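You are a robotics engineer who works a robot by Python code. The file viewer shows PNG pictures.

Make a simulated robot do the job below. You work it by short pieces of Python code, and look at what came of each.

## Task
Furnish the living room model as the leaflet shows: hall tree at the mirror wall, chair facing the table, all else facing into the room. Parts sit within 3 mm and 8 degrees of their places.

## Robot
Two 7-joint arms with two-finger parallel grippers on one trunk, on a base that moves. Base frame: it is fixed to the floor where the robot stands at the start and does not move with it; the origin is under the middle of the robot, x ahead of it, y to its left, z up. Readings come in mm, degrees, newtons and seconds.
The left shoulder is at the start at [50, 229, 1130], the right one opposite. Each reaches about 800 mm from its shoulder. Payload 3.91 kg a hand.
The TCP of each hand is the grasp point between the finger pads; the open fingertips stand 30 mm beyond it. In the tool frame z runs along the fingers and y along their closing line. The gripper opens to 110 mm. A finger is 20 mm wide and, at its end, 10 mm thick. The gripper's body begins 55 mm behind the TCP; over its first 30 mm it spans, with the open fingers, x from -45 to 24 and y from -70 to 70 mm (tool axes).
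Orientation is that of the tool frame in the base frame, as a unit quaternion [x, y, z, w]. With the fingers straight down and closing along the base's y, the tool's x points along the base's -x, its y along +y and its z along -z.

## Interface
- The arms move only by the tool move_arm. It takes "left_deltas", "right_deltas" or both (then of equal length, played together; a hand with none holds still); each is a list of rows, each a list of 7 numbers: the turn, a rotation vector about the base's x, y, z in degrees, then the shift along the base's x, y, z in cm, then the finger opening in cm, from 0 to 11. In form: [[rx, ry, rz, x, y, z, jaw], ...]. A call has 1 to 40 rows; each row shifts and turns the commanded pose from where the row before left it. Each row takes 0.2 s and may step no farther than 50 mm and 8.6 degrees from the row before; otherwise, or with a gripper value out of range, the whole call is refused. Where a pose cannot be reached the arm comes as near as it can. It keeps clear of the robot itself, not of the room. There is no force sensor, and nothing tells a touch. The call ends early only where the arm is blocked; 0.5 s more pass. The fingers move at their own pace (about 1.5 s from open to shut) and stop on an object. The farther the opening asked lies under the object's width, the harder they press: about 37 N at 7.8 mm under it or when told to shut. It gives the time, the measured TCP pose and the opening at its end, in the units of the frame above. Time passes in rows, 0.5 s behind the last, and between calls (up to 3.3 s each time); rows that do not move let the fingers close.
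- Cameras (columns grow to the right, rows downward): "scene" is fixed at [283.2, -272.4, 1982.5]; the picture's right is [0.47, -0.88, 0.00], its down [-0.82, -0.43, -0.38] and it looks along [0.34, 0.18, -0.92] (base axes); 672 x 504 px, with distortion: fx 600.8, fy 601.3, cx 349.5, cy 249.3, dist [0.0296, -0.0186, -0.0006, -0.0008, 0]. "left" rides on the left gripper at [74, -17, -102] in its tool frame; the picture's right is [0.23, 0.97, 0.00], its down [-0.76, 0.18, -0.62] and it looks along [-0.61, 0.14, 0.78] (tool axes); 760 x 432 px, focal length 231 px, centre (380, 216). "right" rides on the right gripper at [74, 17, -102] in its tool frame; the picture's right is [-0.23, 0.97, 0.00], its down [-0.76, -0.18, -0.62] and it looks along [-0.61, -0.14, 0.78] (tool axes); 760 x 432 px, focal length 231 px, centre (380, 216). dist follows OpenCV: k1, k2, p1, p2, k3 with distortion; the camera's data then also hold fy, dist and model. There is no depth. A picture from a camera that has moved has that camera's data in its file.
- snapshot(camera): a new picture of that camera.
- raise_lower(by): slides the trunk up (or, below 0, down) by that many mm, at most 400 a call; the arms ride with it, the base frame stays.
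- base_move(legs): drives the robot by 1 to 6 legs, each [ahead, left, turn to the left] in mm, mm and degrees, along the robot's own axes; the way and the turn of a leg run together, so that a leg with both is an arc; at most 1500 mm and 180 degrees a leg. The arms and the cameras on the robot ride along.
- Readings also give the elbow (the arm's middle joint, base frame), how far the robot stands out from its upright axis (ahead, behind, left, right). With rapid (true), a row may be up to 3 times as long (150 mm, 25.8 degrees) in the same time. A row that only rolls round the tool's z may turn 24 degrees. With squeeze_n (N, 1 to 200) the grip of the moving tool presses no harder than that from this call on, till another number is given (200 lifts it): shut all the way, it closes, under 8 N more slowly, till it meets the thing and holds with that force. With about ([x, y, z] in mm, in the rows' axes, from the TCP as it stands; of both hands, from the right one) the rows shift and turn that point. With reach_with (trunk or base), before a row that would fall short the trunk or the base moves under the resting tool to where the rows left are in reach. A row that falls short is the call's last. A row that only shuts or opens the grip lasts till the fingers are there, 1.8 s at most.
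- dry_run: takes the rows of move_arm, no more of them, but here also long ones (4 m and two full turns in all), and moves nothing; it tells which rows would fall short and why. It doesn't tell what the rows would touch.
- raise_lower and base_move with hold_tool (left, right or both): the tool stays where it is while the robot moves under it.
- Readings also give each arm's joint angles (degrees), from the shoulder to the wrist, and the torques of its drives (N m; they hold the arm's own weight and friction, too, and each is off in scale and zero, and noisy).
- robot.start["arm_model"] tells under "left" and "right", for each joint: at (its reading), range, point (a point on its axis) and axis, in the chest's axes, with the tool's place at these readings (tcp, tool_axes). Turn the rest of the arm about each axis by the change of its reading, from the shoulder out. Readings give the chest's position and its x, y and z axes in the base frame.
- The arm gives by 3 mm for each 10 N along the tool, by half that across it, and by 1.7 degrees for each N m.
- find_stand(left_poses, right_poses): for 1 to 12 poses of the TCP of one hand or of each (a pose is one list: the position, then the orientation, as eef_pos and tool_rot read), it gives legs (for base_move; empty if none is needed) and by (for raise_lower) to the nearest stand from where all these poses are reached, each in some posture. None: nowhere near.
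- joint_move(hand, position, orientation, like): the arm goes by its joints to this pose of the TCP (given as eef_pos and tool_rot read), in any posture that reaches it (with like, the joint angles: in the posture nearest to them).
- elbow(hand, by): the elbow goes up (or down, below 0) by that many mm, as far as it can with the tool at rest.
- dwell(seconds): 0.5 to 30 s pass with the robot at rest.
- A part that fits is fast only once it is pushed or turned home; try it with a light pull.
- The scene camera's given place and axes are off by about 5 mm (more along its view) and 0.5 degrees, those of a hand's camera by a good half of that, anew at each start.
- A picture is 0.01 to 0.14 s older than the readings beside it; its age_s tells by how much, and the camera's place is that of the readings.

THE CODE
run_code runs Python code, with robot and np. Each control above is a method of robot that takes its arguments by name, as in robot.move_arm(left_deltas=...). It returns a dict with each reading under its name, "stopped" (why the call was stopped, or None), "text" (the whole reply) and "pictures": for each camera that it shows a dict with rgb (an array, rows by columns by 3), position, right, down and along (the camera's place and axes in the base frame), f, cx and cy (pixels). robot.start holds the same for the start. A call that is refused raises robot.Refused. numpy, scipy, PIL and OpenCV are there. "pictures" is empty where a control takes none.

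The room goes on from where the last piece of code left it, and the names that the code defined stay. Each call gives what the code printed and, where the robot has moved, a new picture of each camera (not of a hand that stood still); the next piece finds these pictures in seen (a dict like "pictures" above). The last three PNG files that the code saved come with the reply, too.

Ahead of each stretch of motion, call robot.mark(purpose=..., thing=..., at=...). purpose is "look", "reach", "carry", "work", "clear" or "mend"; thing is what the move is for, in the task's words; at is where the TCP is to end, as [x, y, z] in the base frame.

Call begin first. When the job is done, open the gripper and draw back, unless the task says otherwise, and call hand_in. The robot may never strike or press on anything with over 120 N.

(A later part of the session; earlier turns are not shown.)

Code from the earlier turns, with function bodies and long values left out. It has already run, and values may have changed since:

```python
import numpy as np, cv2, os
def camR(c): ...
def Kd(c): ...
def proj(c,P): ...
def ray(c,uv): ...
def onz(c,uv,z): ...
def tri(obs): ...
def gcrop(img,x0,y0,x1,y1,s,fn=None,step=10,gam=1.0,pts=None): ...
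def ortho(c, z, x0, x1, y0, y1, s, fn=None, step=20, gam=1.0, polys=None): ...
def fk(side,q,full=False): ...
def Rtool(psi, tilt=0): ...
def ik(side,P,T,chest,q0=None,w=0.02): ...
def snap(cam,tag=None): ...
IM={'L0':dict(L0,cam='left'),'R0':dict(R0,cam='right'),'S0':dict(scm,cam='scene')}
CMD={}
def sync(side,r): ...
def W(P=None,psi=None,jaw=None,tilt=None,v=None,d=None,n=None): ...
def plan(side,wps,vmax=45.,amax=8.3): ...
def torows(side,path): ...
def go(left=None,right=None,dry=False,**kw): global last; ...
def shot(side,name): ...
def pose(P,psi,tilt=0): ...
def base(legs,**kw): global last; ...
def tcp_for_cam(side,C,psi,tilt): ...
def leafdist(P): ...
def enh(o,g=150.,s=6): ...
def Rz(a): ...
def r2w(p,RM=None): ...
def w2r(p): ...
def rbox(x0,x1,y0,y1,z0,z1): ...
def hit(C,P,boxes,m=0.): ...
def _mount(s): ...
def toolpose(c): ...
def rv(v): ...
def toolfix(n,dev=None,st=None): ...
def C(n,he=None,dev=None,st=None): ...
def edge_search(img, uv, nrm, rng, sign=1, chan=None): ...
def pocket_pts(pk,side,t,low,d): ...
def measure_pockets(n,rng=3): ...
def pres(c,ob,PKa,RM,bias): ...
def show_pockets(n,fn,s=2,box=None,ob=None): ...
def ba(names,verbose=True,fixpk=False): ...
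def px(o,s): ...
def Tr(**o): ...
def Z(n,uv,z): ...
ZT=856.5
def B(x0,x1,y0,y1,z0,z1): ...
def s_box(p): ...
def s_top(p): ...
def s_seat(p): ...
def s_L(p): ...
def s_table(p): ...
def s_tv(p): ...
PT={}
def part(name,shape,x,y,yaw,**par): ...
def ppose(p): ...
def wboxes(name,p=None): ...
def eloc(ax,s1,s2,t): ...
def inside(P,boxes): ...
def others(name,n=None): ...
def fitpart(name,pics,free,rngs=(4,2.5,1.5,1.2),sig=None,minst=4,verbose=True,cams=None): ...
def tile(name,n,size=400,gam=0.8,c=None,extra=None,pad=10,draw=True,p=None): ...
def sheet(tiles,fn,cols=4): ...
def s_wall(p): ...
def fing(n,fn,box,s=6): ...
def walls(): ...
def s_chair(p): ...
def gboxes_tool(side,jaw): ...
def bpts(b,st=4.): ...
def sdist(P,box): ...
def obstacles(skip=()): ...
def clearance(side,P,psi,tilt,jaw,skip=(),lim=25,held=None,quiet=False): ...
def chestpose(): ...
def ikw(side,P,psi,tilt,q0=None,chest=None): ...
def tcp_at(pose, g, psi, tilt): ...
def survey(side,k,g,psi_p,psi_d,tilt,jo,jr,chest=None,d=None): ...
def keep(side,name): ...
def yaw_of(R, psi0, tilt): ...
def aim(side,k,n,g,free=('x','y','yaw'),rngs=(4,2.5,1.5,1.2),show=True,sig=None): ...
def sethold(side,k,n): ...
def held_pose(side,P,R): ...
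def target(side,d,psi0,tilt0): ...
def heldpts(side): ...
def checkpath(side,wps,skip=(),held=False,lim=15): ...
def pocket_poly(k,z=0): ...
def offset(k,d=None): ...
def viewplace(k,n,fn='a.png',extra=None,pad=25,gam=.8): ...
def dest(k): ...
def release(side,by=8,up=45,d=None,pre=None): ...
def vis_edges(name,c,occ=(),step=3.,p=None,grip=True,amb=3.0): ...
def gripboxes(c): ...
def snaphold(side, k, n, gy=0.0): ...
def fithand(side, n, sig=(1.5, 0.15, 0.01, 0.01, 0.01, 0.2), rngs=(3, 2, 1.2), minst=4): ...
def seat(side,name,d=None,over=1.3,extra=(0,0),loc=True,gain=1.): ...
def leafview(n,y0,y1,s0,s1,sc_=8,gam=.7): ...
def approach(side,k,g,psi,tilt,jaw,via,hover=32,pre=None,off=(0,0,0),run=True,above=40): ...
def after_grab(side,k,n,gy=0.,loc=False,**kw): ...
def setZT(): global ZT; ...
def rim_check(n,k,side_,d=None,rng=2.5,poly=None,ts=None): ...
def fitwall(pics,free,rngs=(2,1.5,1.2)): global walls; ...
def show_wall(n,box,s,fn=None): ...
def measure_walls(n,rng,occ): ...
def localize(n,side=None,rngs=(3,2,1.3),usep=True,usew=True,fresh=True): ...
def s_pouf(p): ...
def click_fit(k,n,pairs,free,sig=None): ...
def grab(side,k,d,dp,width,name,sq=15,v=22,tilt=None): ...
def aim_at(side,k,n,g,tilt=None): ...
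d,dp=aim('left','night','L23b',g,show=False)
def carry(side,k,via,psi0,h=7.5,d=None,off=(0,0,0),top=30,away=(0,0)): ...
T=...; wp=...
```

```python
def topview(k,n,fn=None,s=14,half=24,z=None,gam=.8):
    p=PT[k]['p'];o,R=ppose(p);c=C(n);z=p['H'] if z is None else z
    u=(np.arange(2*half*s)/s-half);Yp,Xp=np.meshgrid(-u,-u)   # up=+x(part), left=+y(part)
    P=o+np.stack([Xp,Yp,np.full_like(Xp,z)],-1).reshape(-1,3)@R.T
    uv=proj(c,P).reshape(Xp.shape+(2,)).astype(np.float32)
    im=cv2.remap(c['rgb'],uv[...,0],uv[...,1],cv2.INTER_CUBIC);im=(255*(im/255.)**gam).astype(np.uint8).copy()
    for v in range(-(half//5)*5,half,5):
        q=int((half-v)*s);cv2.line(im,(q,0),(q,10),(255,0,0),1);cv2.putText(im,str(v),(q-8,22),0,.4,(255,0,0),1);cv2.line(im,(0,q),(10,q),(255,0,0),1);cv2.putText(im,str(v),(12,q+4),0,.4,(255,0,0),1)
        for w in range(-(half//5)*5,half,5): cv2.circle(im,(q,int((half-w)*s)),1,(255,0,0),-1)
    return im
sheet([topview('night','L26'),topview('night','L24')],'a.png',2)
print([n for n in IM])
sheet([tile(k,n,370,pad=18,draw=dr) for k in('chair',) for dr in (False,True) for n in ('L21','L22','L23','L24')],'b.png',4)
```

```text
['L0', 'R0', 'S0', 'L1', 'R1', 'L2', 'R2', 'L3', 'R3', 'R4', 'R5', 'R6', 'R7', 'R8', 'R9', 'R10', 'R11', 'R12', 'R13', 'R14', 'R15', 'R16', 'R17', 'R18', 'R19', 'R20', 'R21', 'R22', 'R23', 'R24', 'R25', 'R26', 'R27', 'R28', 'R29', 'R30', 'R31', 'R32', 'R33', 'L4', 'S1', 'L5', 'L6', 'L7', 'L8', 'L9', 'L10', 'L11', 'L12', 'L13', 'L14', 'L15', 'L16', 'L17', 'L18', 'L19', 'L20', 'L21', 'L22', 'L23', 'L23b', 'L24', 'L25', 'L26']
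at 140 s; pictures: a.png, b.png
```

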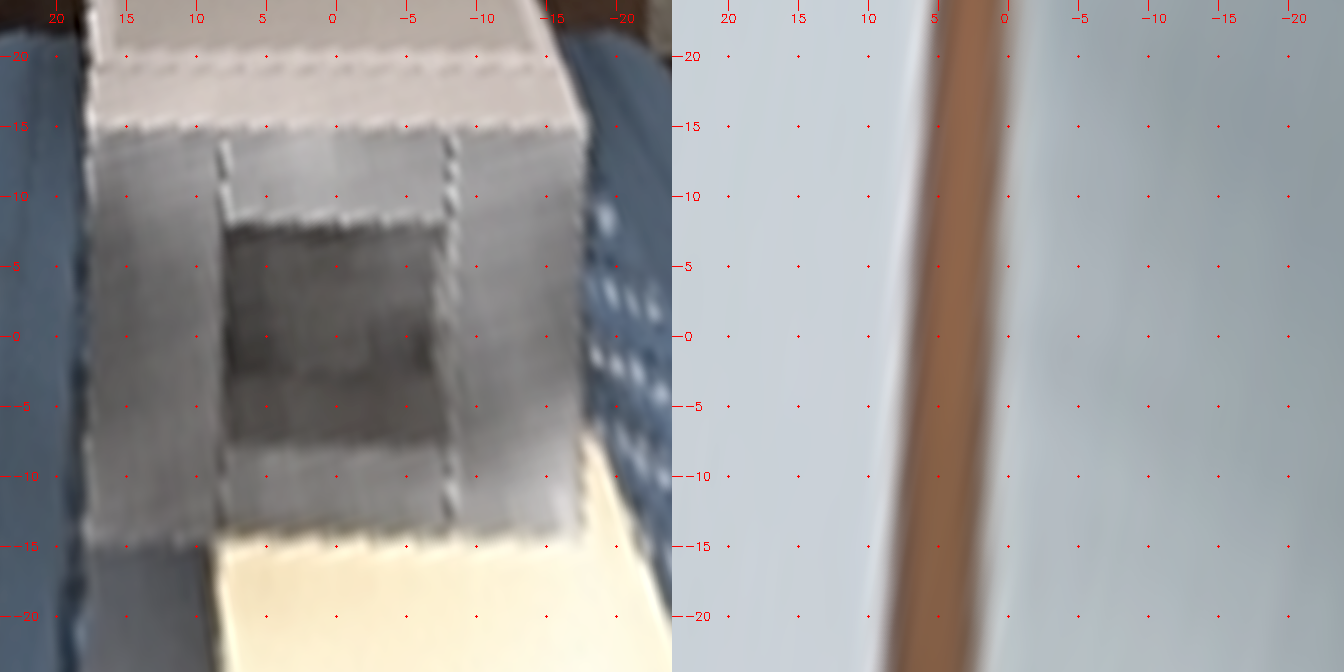

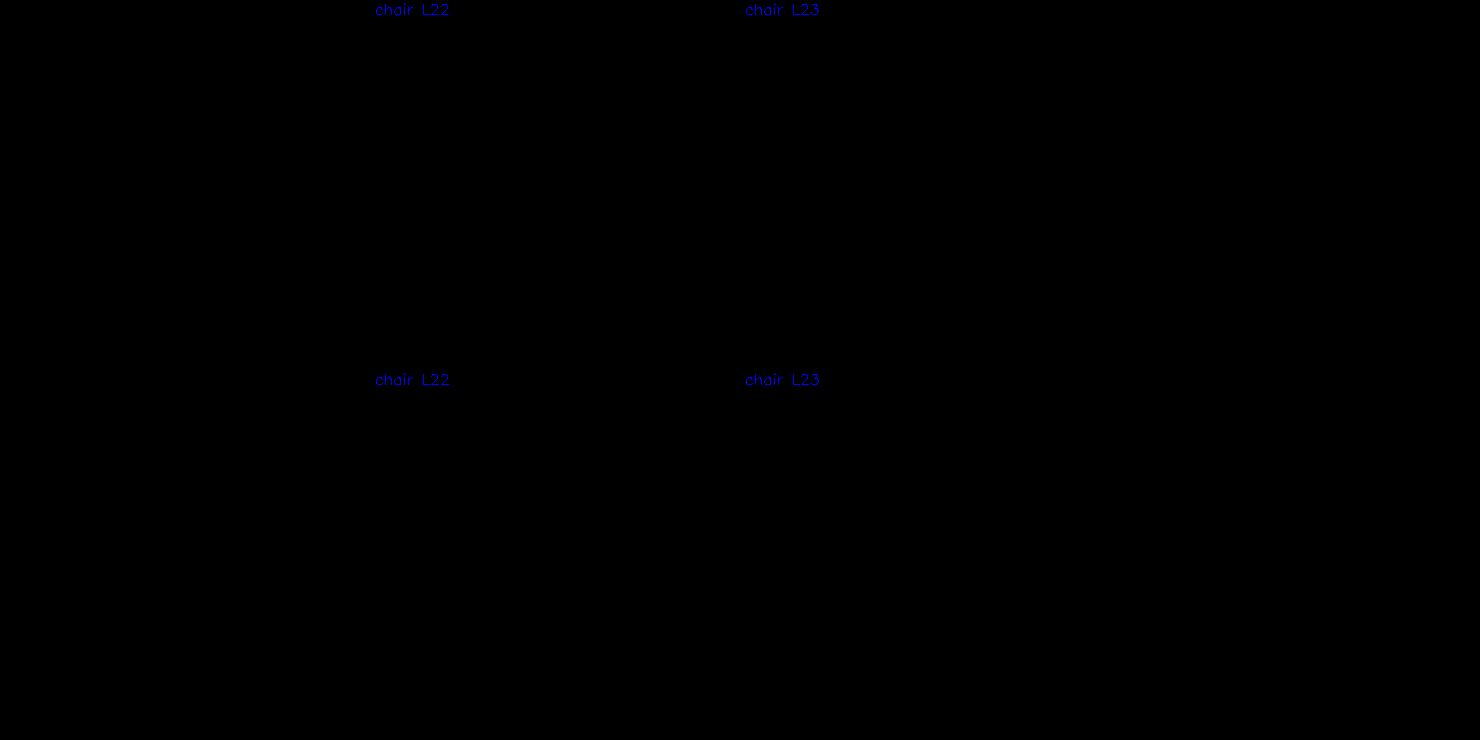

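```python
PT['night']['p'].update(rd=16.,rw=16.)
def views(k,top=8):
    p=PT[k]['p'];P=np.array([p['x'],p['y'],p['z']+p['H']/2]);o=[]
    for n in IM:
        c=C(n);d=(P-c['position'])@c['along']
        if d<20: continue
        uv=proj(c,P[None])[0];h,w=c['rgb'].shape[:2]
        if 5<uv[0]<w-5 and 5<uv[1]<h-5 and (n[0]=='S' or uv[1]<300): o.append((round(c['f']/d,2),n,uv.round().astype(int).tolist()))
    o.sort(reverse=True);return o[:top]
for k in ['chair','bench','spkS','spkB','frame','lampY','candle']: print(k,views(k,14))
vv=[v[1] for v in views('chair',12)]
sheet([tile('chair',n,370,pad=14,draw=False) for n in vv],'a.png',4)
```

```text
chair [(np.float64(0.68), 'R32', [35, 205]), (np.float64(0.6), 'L5', [338, 248]), (np.float64(0.58), 'L26', [250, 297]), (np.float64(0.57), 'L25', [251, 294]), (np.float64(0.51), 'L4', [598, 201]), (np.float64(0.5), 'R26', [375, 295]), (np.float64(0.5), 'R25', [376, 292]), (np.float64(0.47), 'R2', [706, 127]), (np.float64(0.45), 'S1', [169, 93]), (np.float64(0.45), 'S0', [169, 93]), (np.float64(0.45), 'R27', [376, 273]), (np.float64(0.44), 'L2', [490, 242]), (np.float64(0.41), 'R0', [677, 228]), (np.float64(0.41), 'L3', [402, 261])]
bench [(np.float64(1.96), 'L18', [162, 117]), (np.float64(1.93), 'L8', [25, 49]), (np.float64(1.71), 'L24', [456, 140]), (np.float64(1.6), 'L7', [86, 46]), (np.float64(1.58), 'L17', [203, 116]), (np.float64(1.5), 'L23b', [448, 107]), (np.float64(1.5), 'L23', [448, 107]), (np.float64(1.14), 'L13', [309, 160]), (np.float64(0.91), 'L12', [324, 136]), (np.float64(0.79), 'L6', [333, 153]), (np.float64(0.72), 'L5', [396, 182]), (np.float64(0.64), 'R31', [105, 298]), (np.float64(0.63), 'R30', [111, 293]), (np.float64(0.62), 'L4', [616, 124])]
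spkS [(np.float64(1.44), 'L18', [485, 262]), (np.float64(1.37), 'R17', [707, 123]), (np.float64(1.35), 'L24', [705, 235]), (np.float64(1.22), 'L23b', [674, 195]), (np.float64(1.22), 'L23', [674, 195]), (np.float64(1.19), 'L17', [465, 237]), (np.float64(1.03), 'L8', [284, 284]), (np.float64(0.99), 'L26', [252, 231]), (np.float64(0.98), 'L25', [254, 226]), (np.float64(0.93), 'L7', [295, 259]), (np.float64(0.91), 'L5', [234, 114]), (np.float64(0.88), 'R26', [371, 251]), (np.float64(0.88), 'R25', [371, 246]), (np.float64(0.87), 'L6', [505, 135])]
spkB [(np.float64(1.59), 'L18', [101, 245]), (np.float64(1.27), 'L17', [155, 217]), (np.float64(1.19), 'L24', [369, 232]), (np.float64(1.08), 'L23b', [372, 200]), (np.float64(1.08), 'L23', [372, 200]), (np.float64(0.93), 'L13', [358, 243]), (np.float64(0.86), 'L5', [456, 134]), (np.float64(0.77), 'L12', [362, 208]), (np.float64(0.76), 'L4', [652, 52]), (np.float64(0.67), 'L6', [331, 219]), (np.float64(0.62), 'R26', [510, 267]), (np.float64(0.62), 'R25', [511, 263]), (np.float64(0.62), 'L2', [534, 133]), (np.float64(0.6), 'L25', [393, 299])]
frame [(np.float64(1.59), 'L13', [176, 40]), (np.float64(1.17), 'L12', [230, 41]), (np.float64(1.03), 'L6', [303, 52]), (np.float64(0.73), 'R30', [13, 262]), (np.float64(0.61), 'R32', [72, 227]), (np.float64(0.61), 'L5', [364, 235]), (np.float64(0.55), 'L26', [281, 297]), (np.float64(0.55), 'L25', [282, 294]), (np.float64(0.54), 'L4', [614, 177]), (np.float64(0.5), 'R26', [400, 289]), (np.float64(0.5), 'R25', [401, 286]), (np.float64(0.5), 'R2', [722, 100]), (np.float64(0.46), 'L2', [503, 225]), (np.float64(0.45), 'S1', [154, 110])]
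lampY [(np.float64(2.4), 'L18', [167, 11]), (np.float64(2.31), 'L24', [520, 53]), (np.float64(1.94), 'L23b', [498, 23]), (np.float64(1.94), 'L23', [498, 23]), (np.float64(1.91), 'L17', [208, 33]), (np.float64(1.29), 'L13', [263, 115]), (np.float64(1.0), 'L12', [290, 98]), (np.float64(0.87), 'L6', [323, 115]), (np.float64(0.68), 'R31', [67, 284]), (np.float64(0.67), 'R30', [74, 278]), (np.float64(0.66), 'L5', [380, 206]), (np.float64(0.58), 'L4', [613, 149]), (np.float64(0.57), 'R32', [118, 244]), (np.float64(0.57), 'L26', [311, 292])]
candle [(np.float64(1.63), 'L18', [636, 175]), (np.float64(1.38), 'L17', [595, 166]), (np.float64(1.11), 'R14', [669, 248]), (np.float64(1.1), 'R15', [669, 248]), (np.float64(1.09), 'R16', [665, 247]), (np.float64(1.09), 'R13', [664, 245]), (np.float64(1.09), 'R12', [664, 245]), (np.float64(1.07), 'R11', [659, 238]), (np.float64(1.06), 'L6', [572, 28]), (np.float64(1.05), 'R31', [65, 155]), (np.float64(1.03), 'R30', [75, 150]), (np.float64(1.03), 'L26', [146, 201]), (np.float64(1.01), 'L25', [149, 195]), (np.float64(0.97), 'L8', [389, 276])]
at 140 s; pictures: a.png
```

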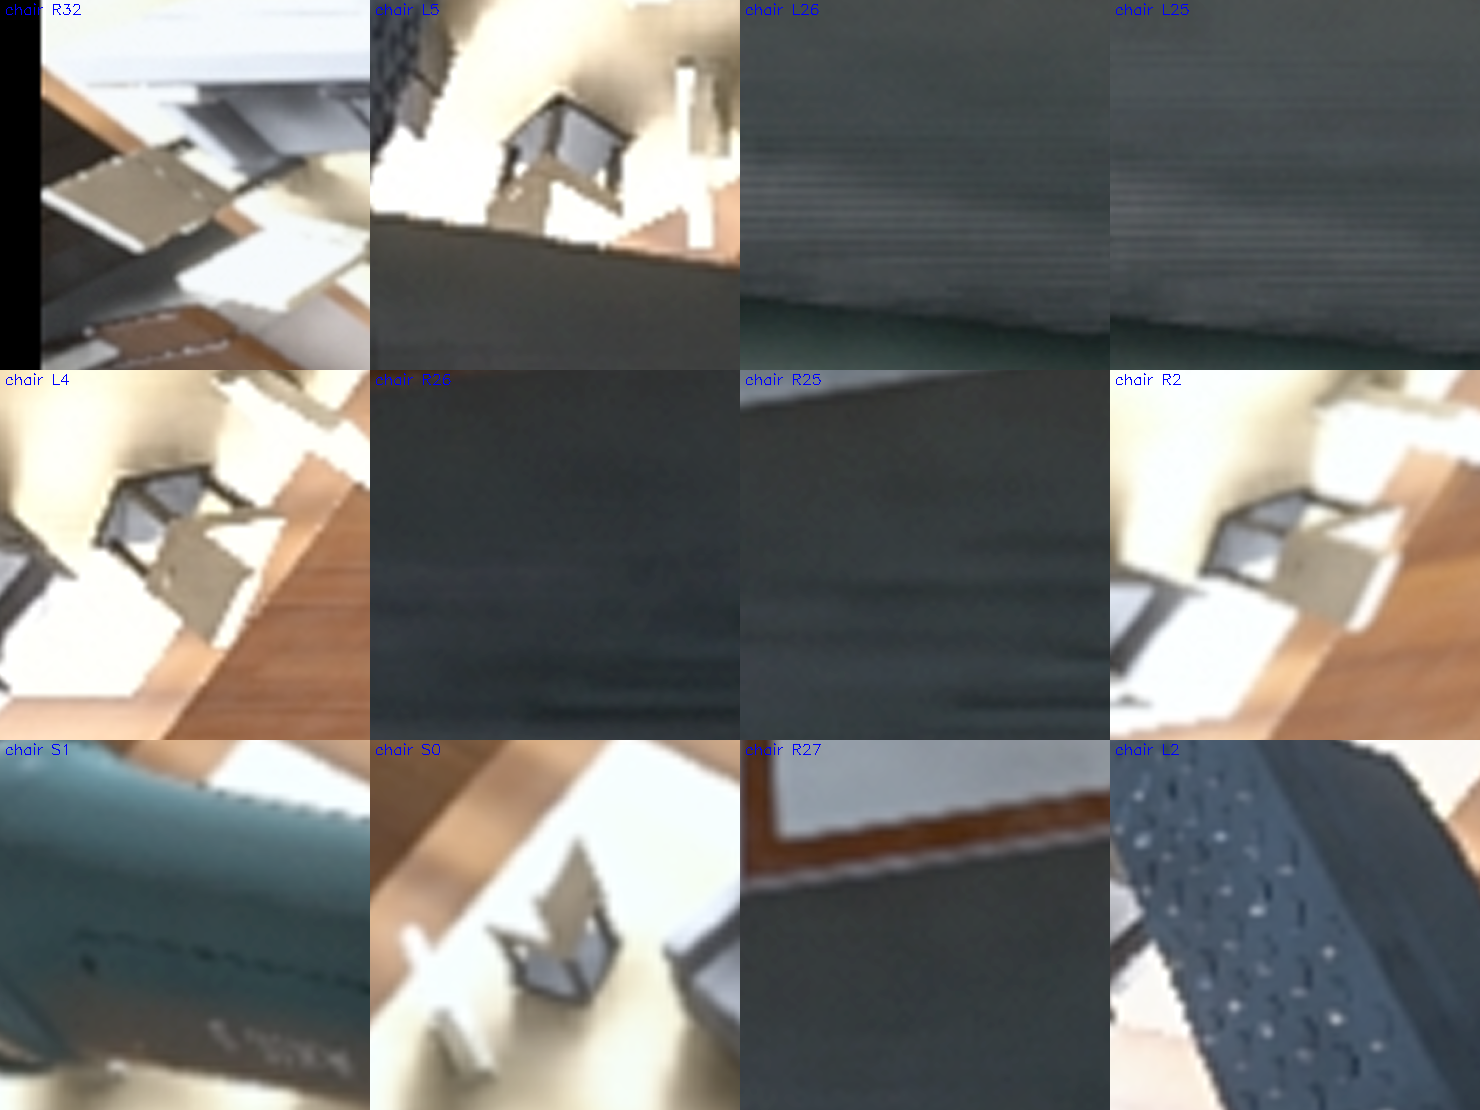

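```python
sheet([tile('chair',n,370,pad=8,draw=dr) for dr in (False,True) for n in ('L4','L5','R2','S0')],'a.png',4)
sheet([tile('bench',n,370,pad=10,draw=False,gam=1.6) for n in ('L18','L8','L24','L7','L17','L23','L13','L12','L6','L5','L4','S0')],'b.png',4)
sheet([tile('spkS',n,370,pad=10,draw=False) for n in ('L18','L24','L23','L17','L5','L6')]+[tile('spkB',n,370,pad=10,draw=False) for n in ('L18','L24','L13','L5','L4','S0')],'c.png',4)
```

```text
at 140 s; pictures: a.png, b.png, c.png
```

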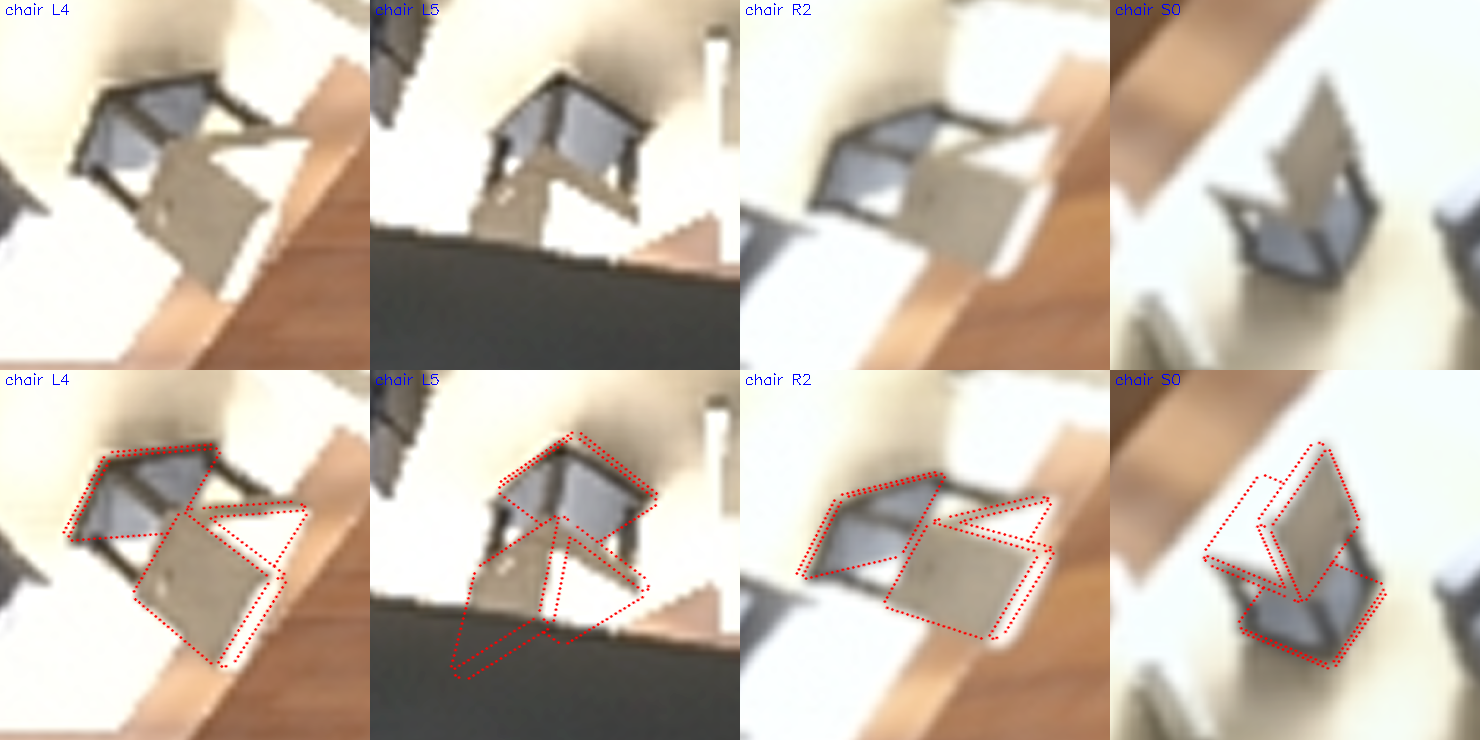

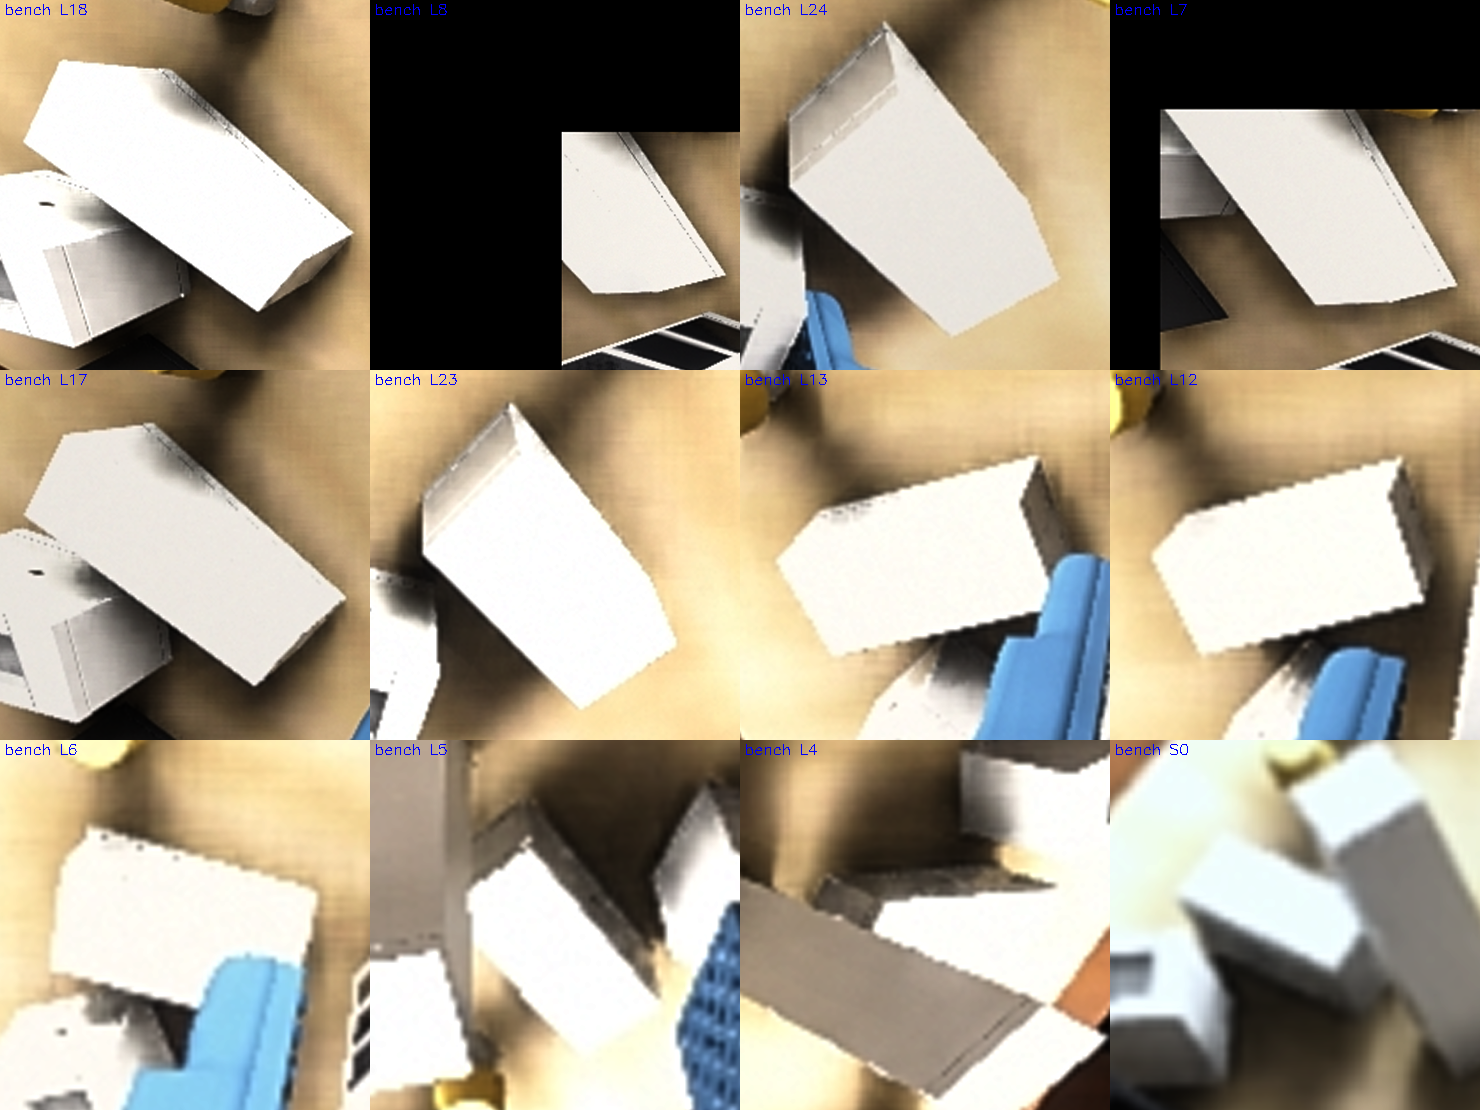

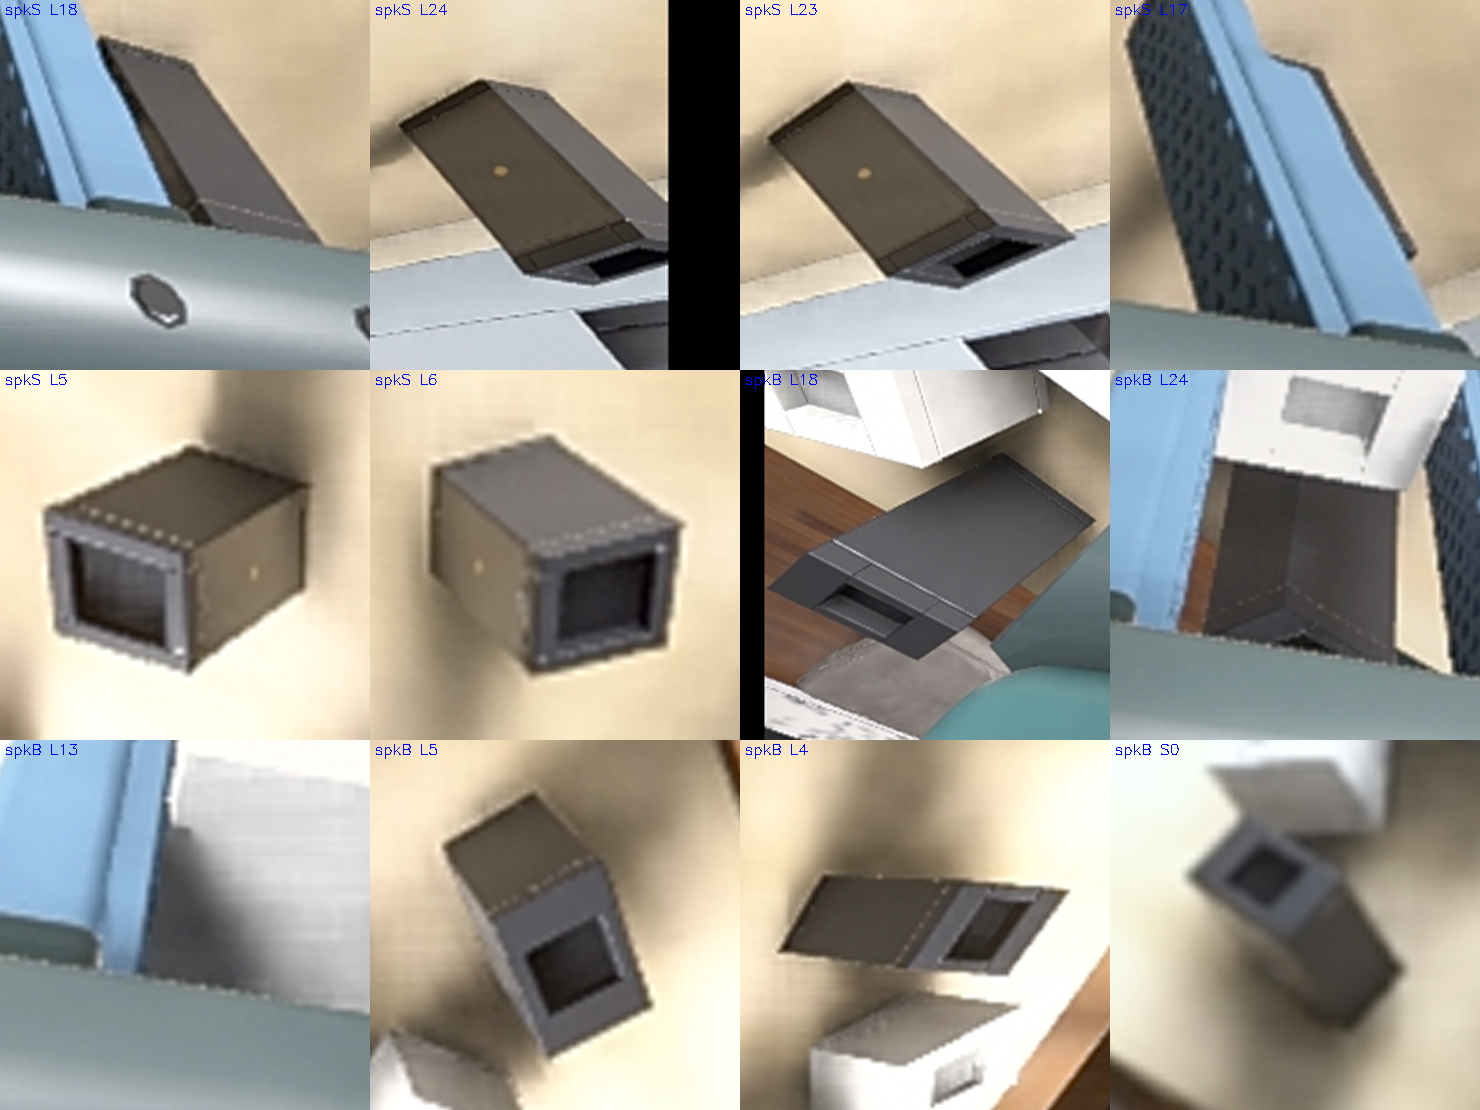

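```python
fitpart('chair',['L4','L5','R2','S0'],['x','y','yaw','H','hs'],rngs=(2.5,1.5,1.2))
sheet([tile('frame',n,370,pad=12,draw=False,gam=1.5) for n in ('L13','L12','L6','L5','L4','R2','S0','R32')]+[tile('frame',n,370,pad=12,gam=1.5) for n in ('L13','L12','L6','L5')],'a.png',4)
sheet([tile('lampY',n,370,pad=14,draw=False,gam=1.2) for n in ('L18','L24','L23','L17','L13','L12','L6','L5')]+[tile('candle',n,370,pad=14,draw=False,gam=1.2) for n in ('L18','L17','L6','L26')],'b.png',4)
```

```text
chair x=830.9(0.48) y=467.4(0.61) yaw=93.4(2.70) H=56.6(1.03) hs=28.7(0.95) n 109 med 0.24
at 140 s; pictures: a.png, b.png
```

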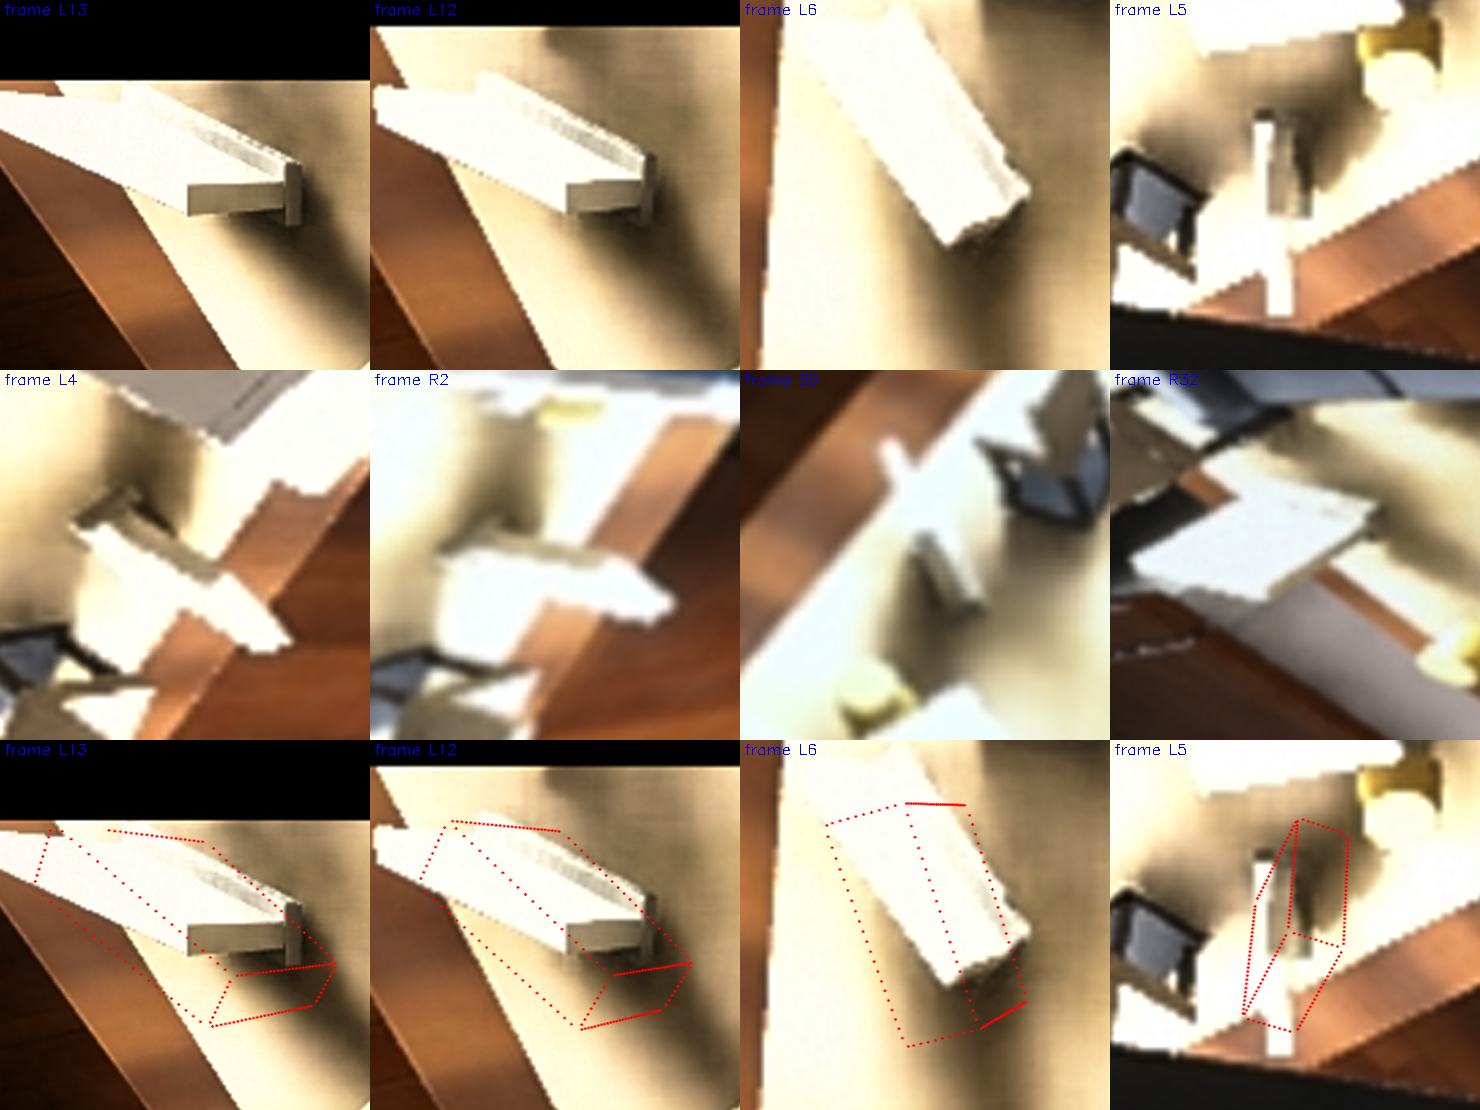

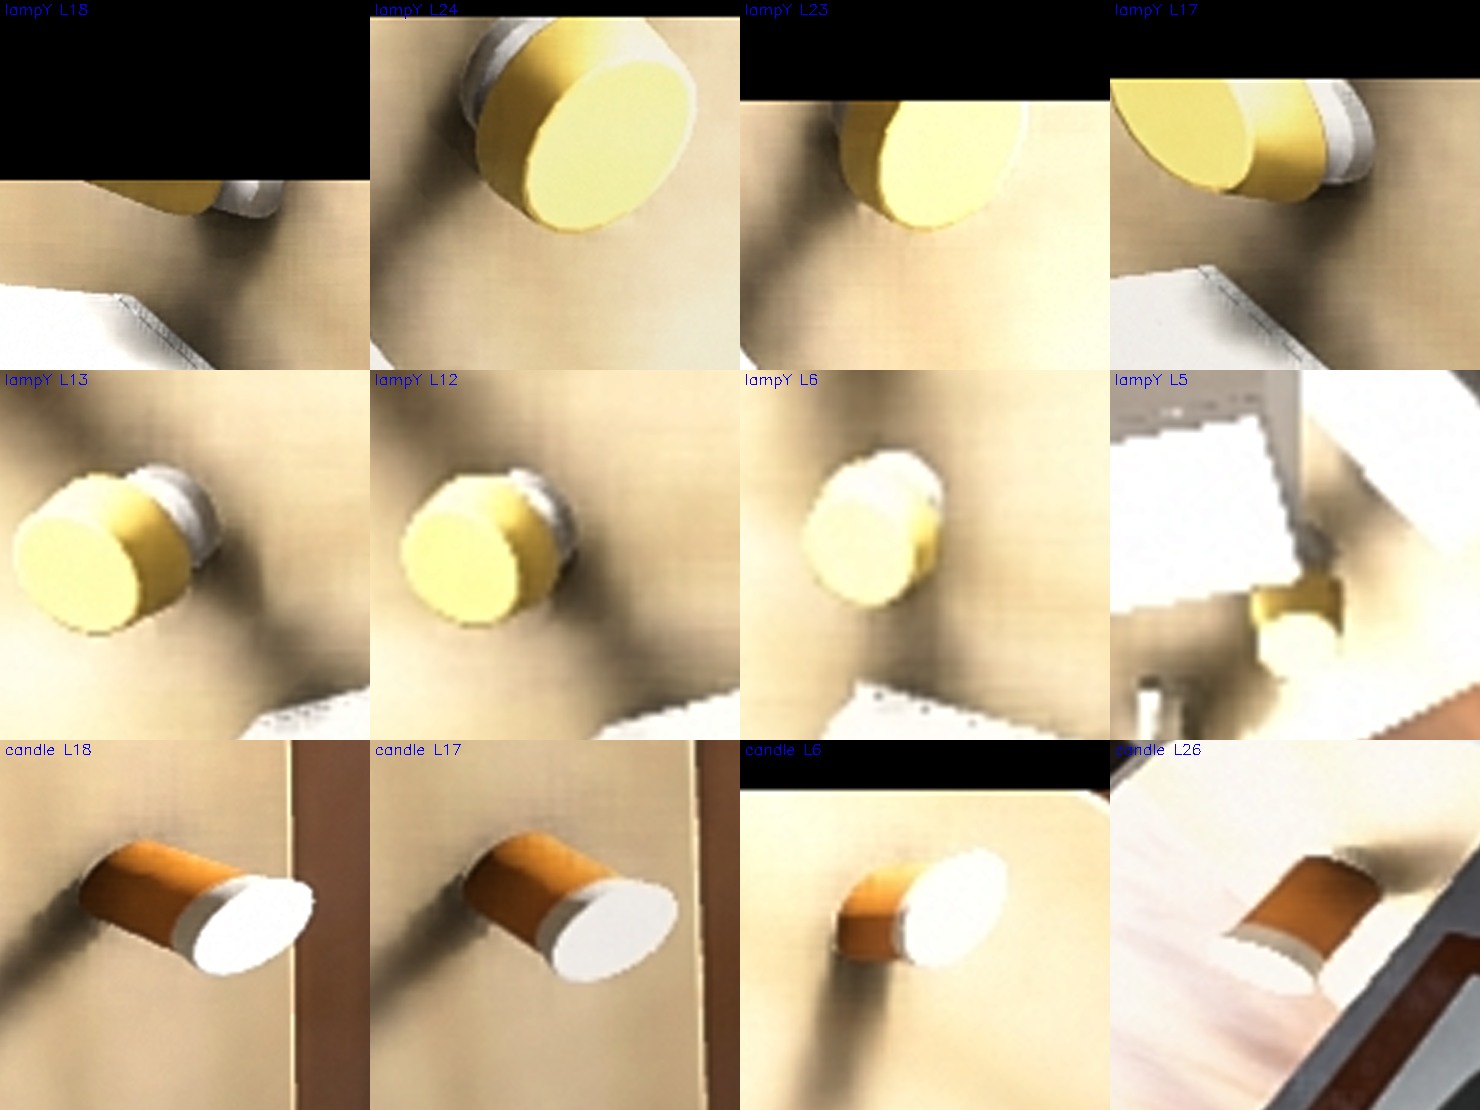

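```python
gcrop(IM['L13']['rgb'] if 'rgb' in IM['L13'] else C('L13')['rgb'],90,0,240,90,8,'a.png',10,1.6)
gcrop(C('L12')['rgb'],160,0,290,80,9,'b.png',10,1.6)
gcrop(C('L6')['rgb'],260,10,340,90,10,'c.png',10,2.0)
```

```text
at 140 s; pictures: a.png, b.png, c.png
```

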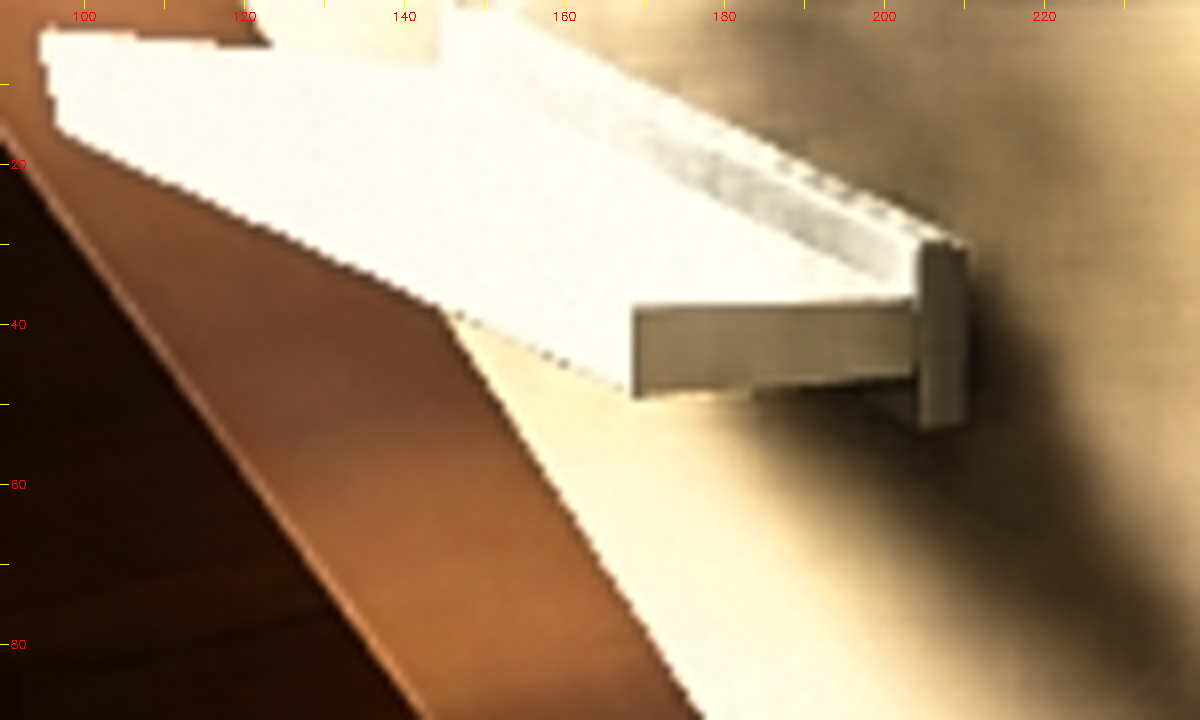

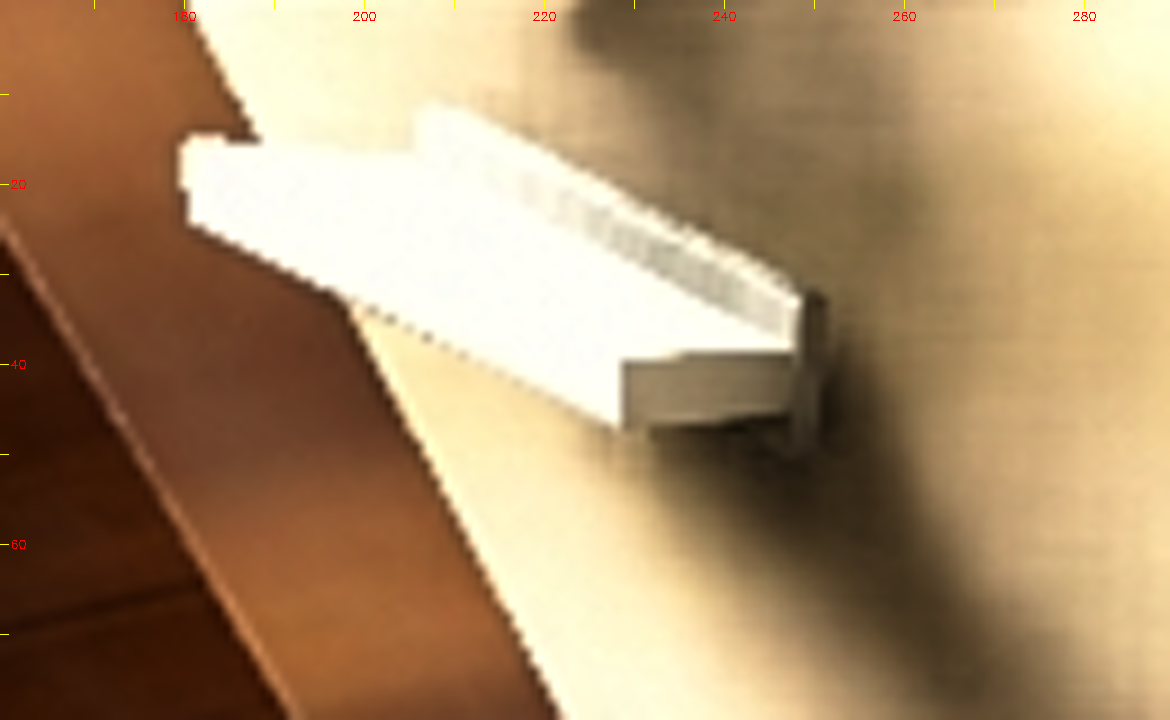

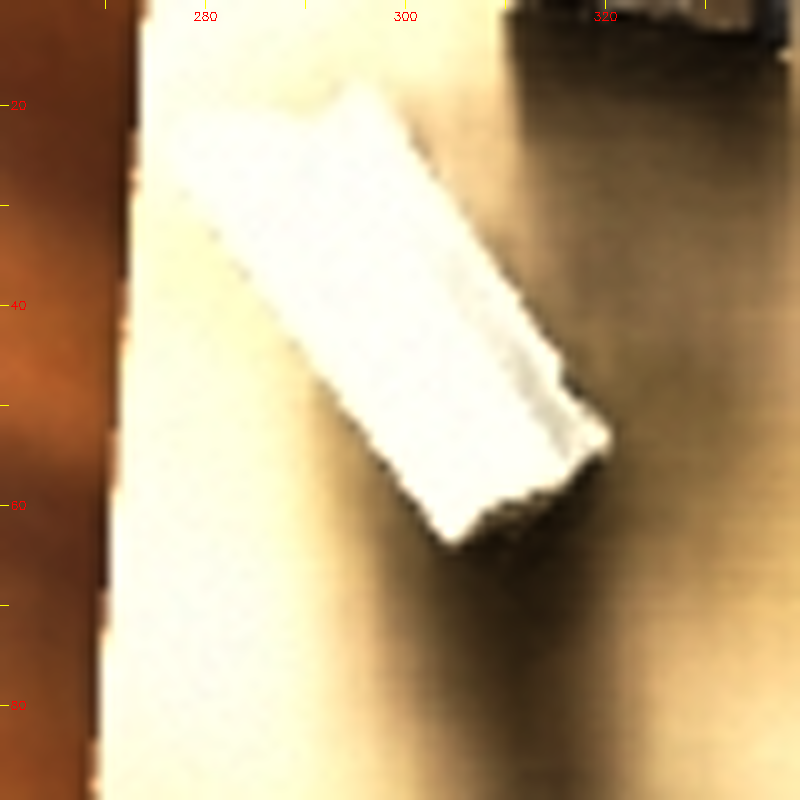

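```python
print(Z('L13',(210.5,30.5),ZT),Z('L13',(210,52.5),ZT),Z('L12',(208.5,11),ZT),Z('L12',(251.2,32.5),ZT))
print(Tr(L13=(168.5,37.6),L12=(228.6,39.7)),Tr(L13=(94.3,3.3),L12=(179.4,14.5)))
part('frame',s_tv,783,478,-36,D=12,W=32,hb=4,o=0,t=5,W2=32,h0=4,H=30)
p=PT['frame']['p']
click_fit('frame','L13',[(lambda q:(q['D']/2,-q['W']/2,0),(210.5,30.5)),(lambda q:(q['D']/2,-q['W']/2,q['hb']),(204.3,29.6)),(lambda q:(-q['D']/2,-q['W']/2,0),(210,52.5)),(lambda q:(-q['D']/2,-q['W']/2,q['hb']),(204.5,53.3)),
 (lambda q:(q['t']/2,-q['W']/2,q['H']),(168.5,37.6)),(lambda q:(-q['t']/2,-q['W']/2,q['H']),(168.6,49.3)),(lambda q:(q['t']/2,q['W']/2,q['H']),(94.3,3.3)),(lambda q:(-q['t']/2,q['W']/2,q['H']),(96.5,15.5))],['x','y','yaw','D','W','hb','t','H'])
p['W2']=p['W'];p['h0']=p['hb']
sheet([tile('frame',n,370,pad=12,gam=1.5) for n in ('L13','L12','L6','L5','L4','R2','S0','R32')],'a.png',4)
```

```text
[[783.2 461.2 854.8]] [[772.4 469.7 854.8]] [[804.9 490.  854.8]] [[783.8 461.8 854.8]]
(array([780.6, 466. , 892.3]), [array([0.2, 0.5]), array([-0.1, -0.4])]) (array([801.2, 492.1, 893.7]), [array([-0.2, -0.4]), array([0.1, 0.2])])
{'x': np.float64(788.16), 'y': np.float64(478.65), 'yaw': np.float64(-37.6), 'D': np.float64(14.0), 'W': np.float64(33.55), 'hb': np.float64(6.96), 't': np.float64(5.52), 'H': np.float64(41.09)} [-0.  -0.5  0.1  0.3  0.1 -0.  -0.2 -0.2 -0.3  0.5  0.3 -0.2 -0.2 -0.3  0.3  0.2]
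at 140 s; pictures: a.png
```

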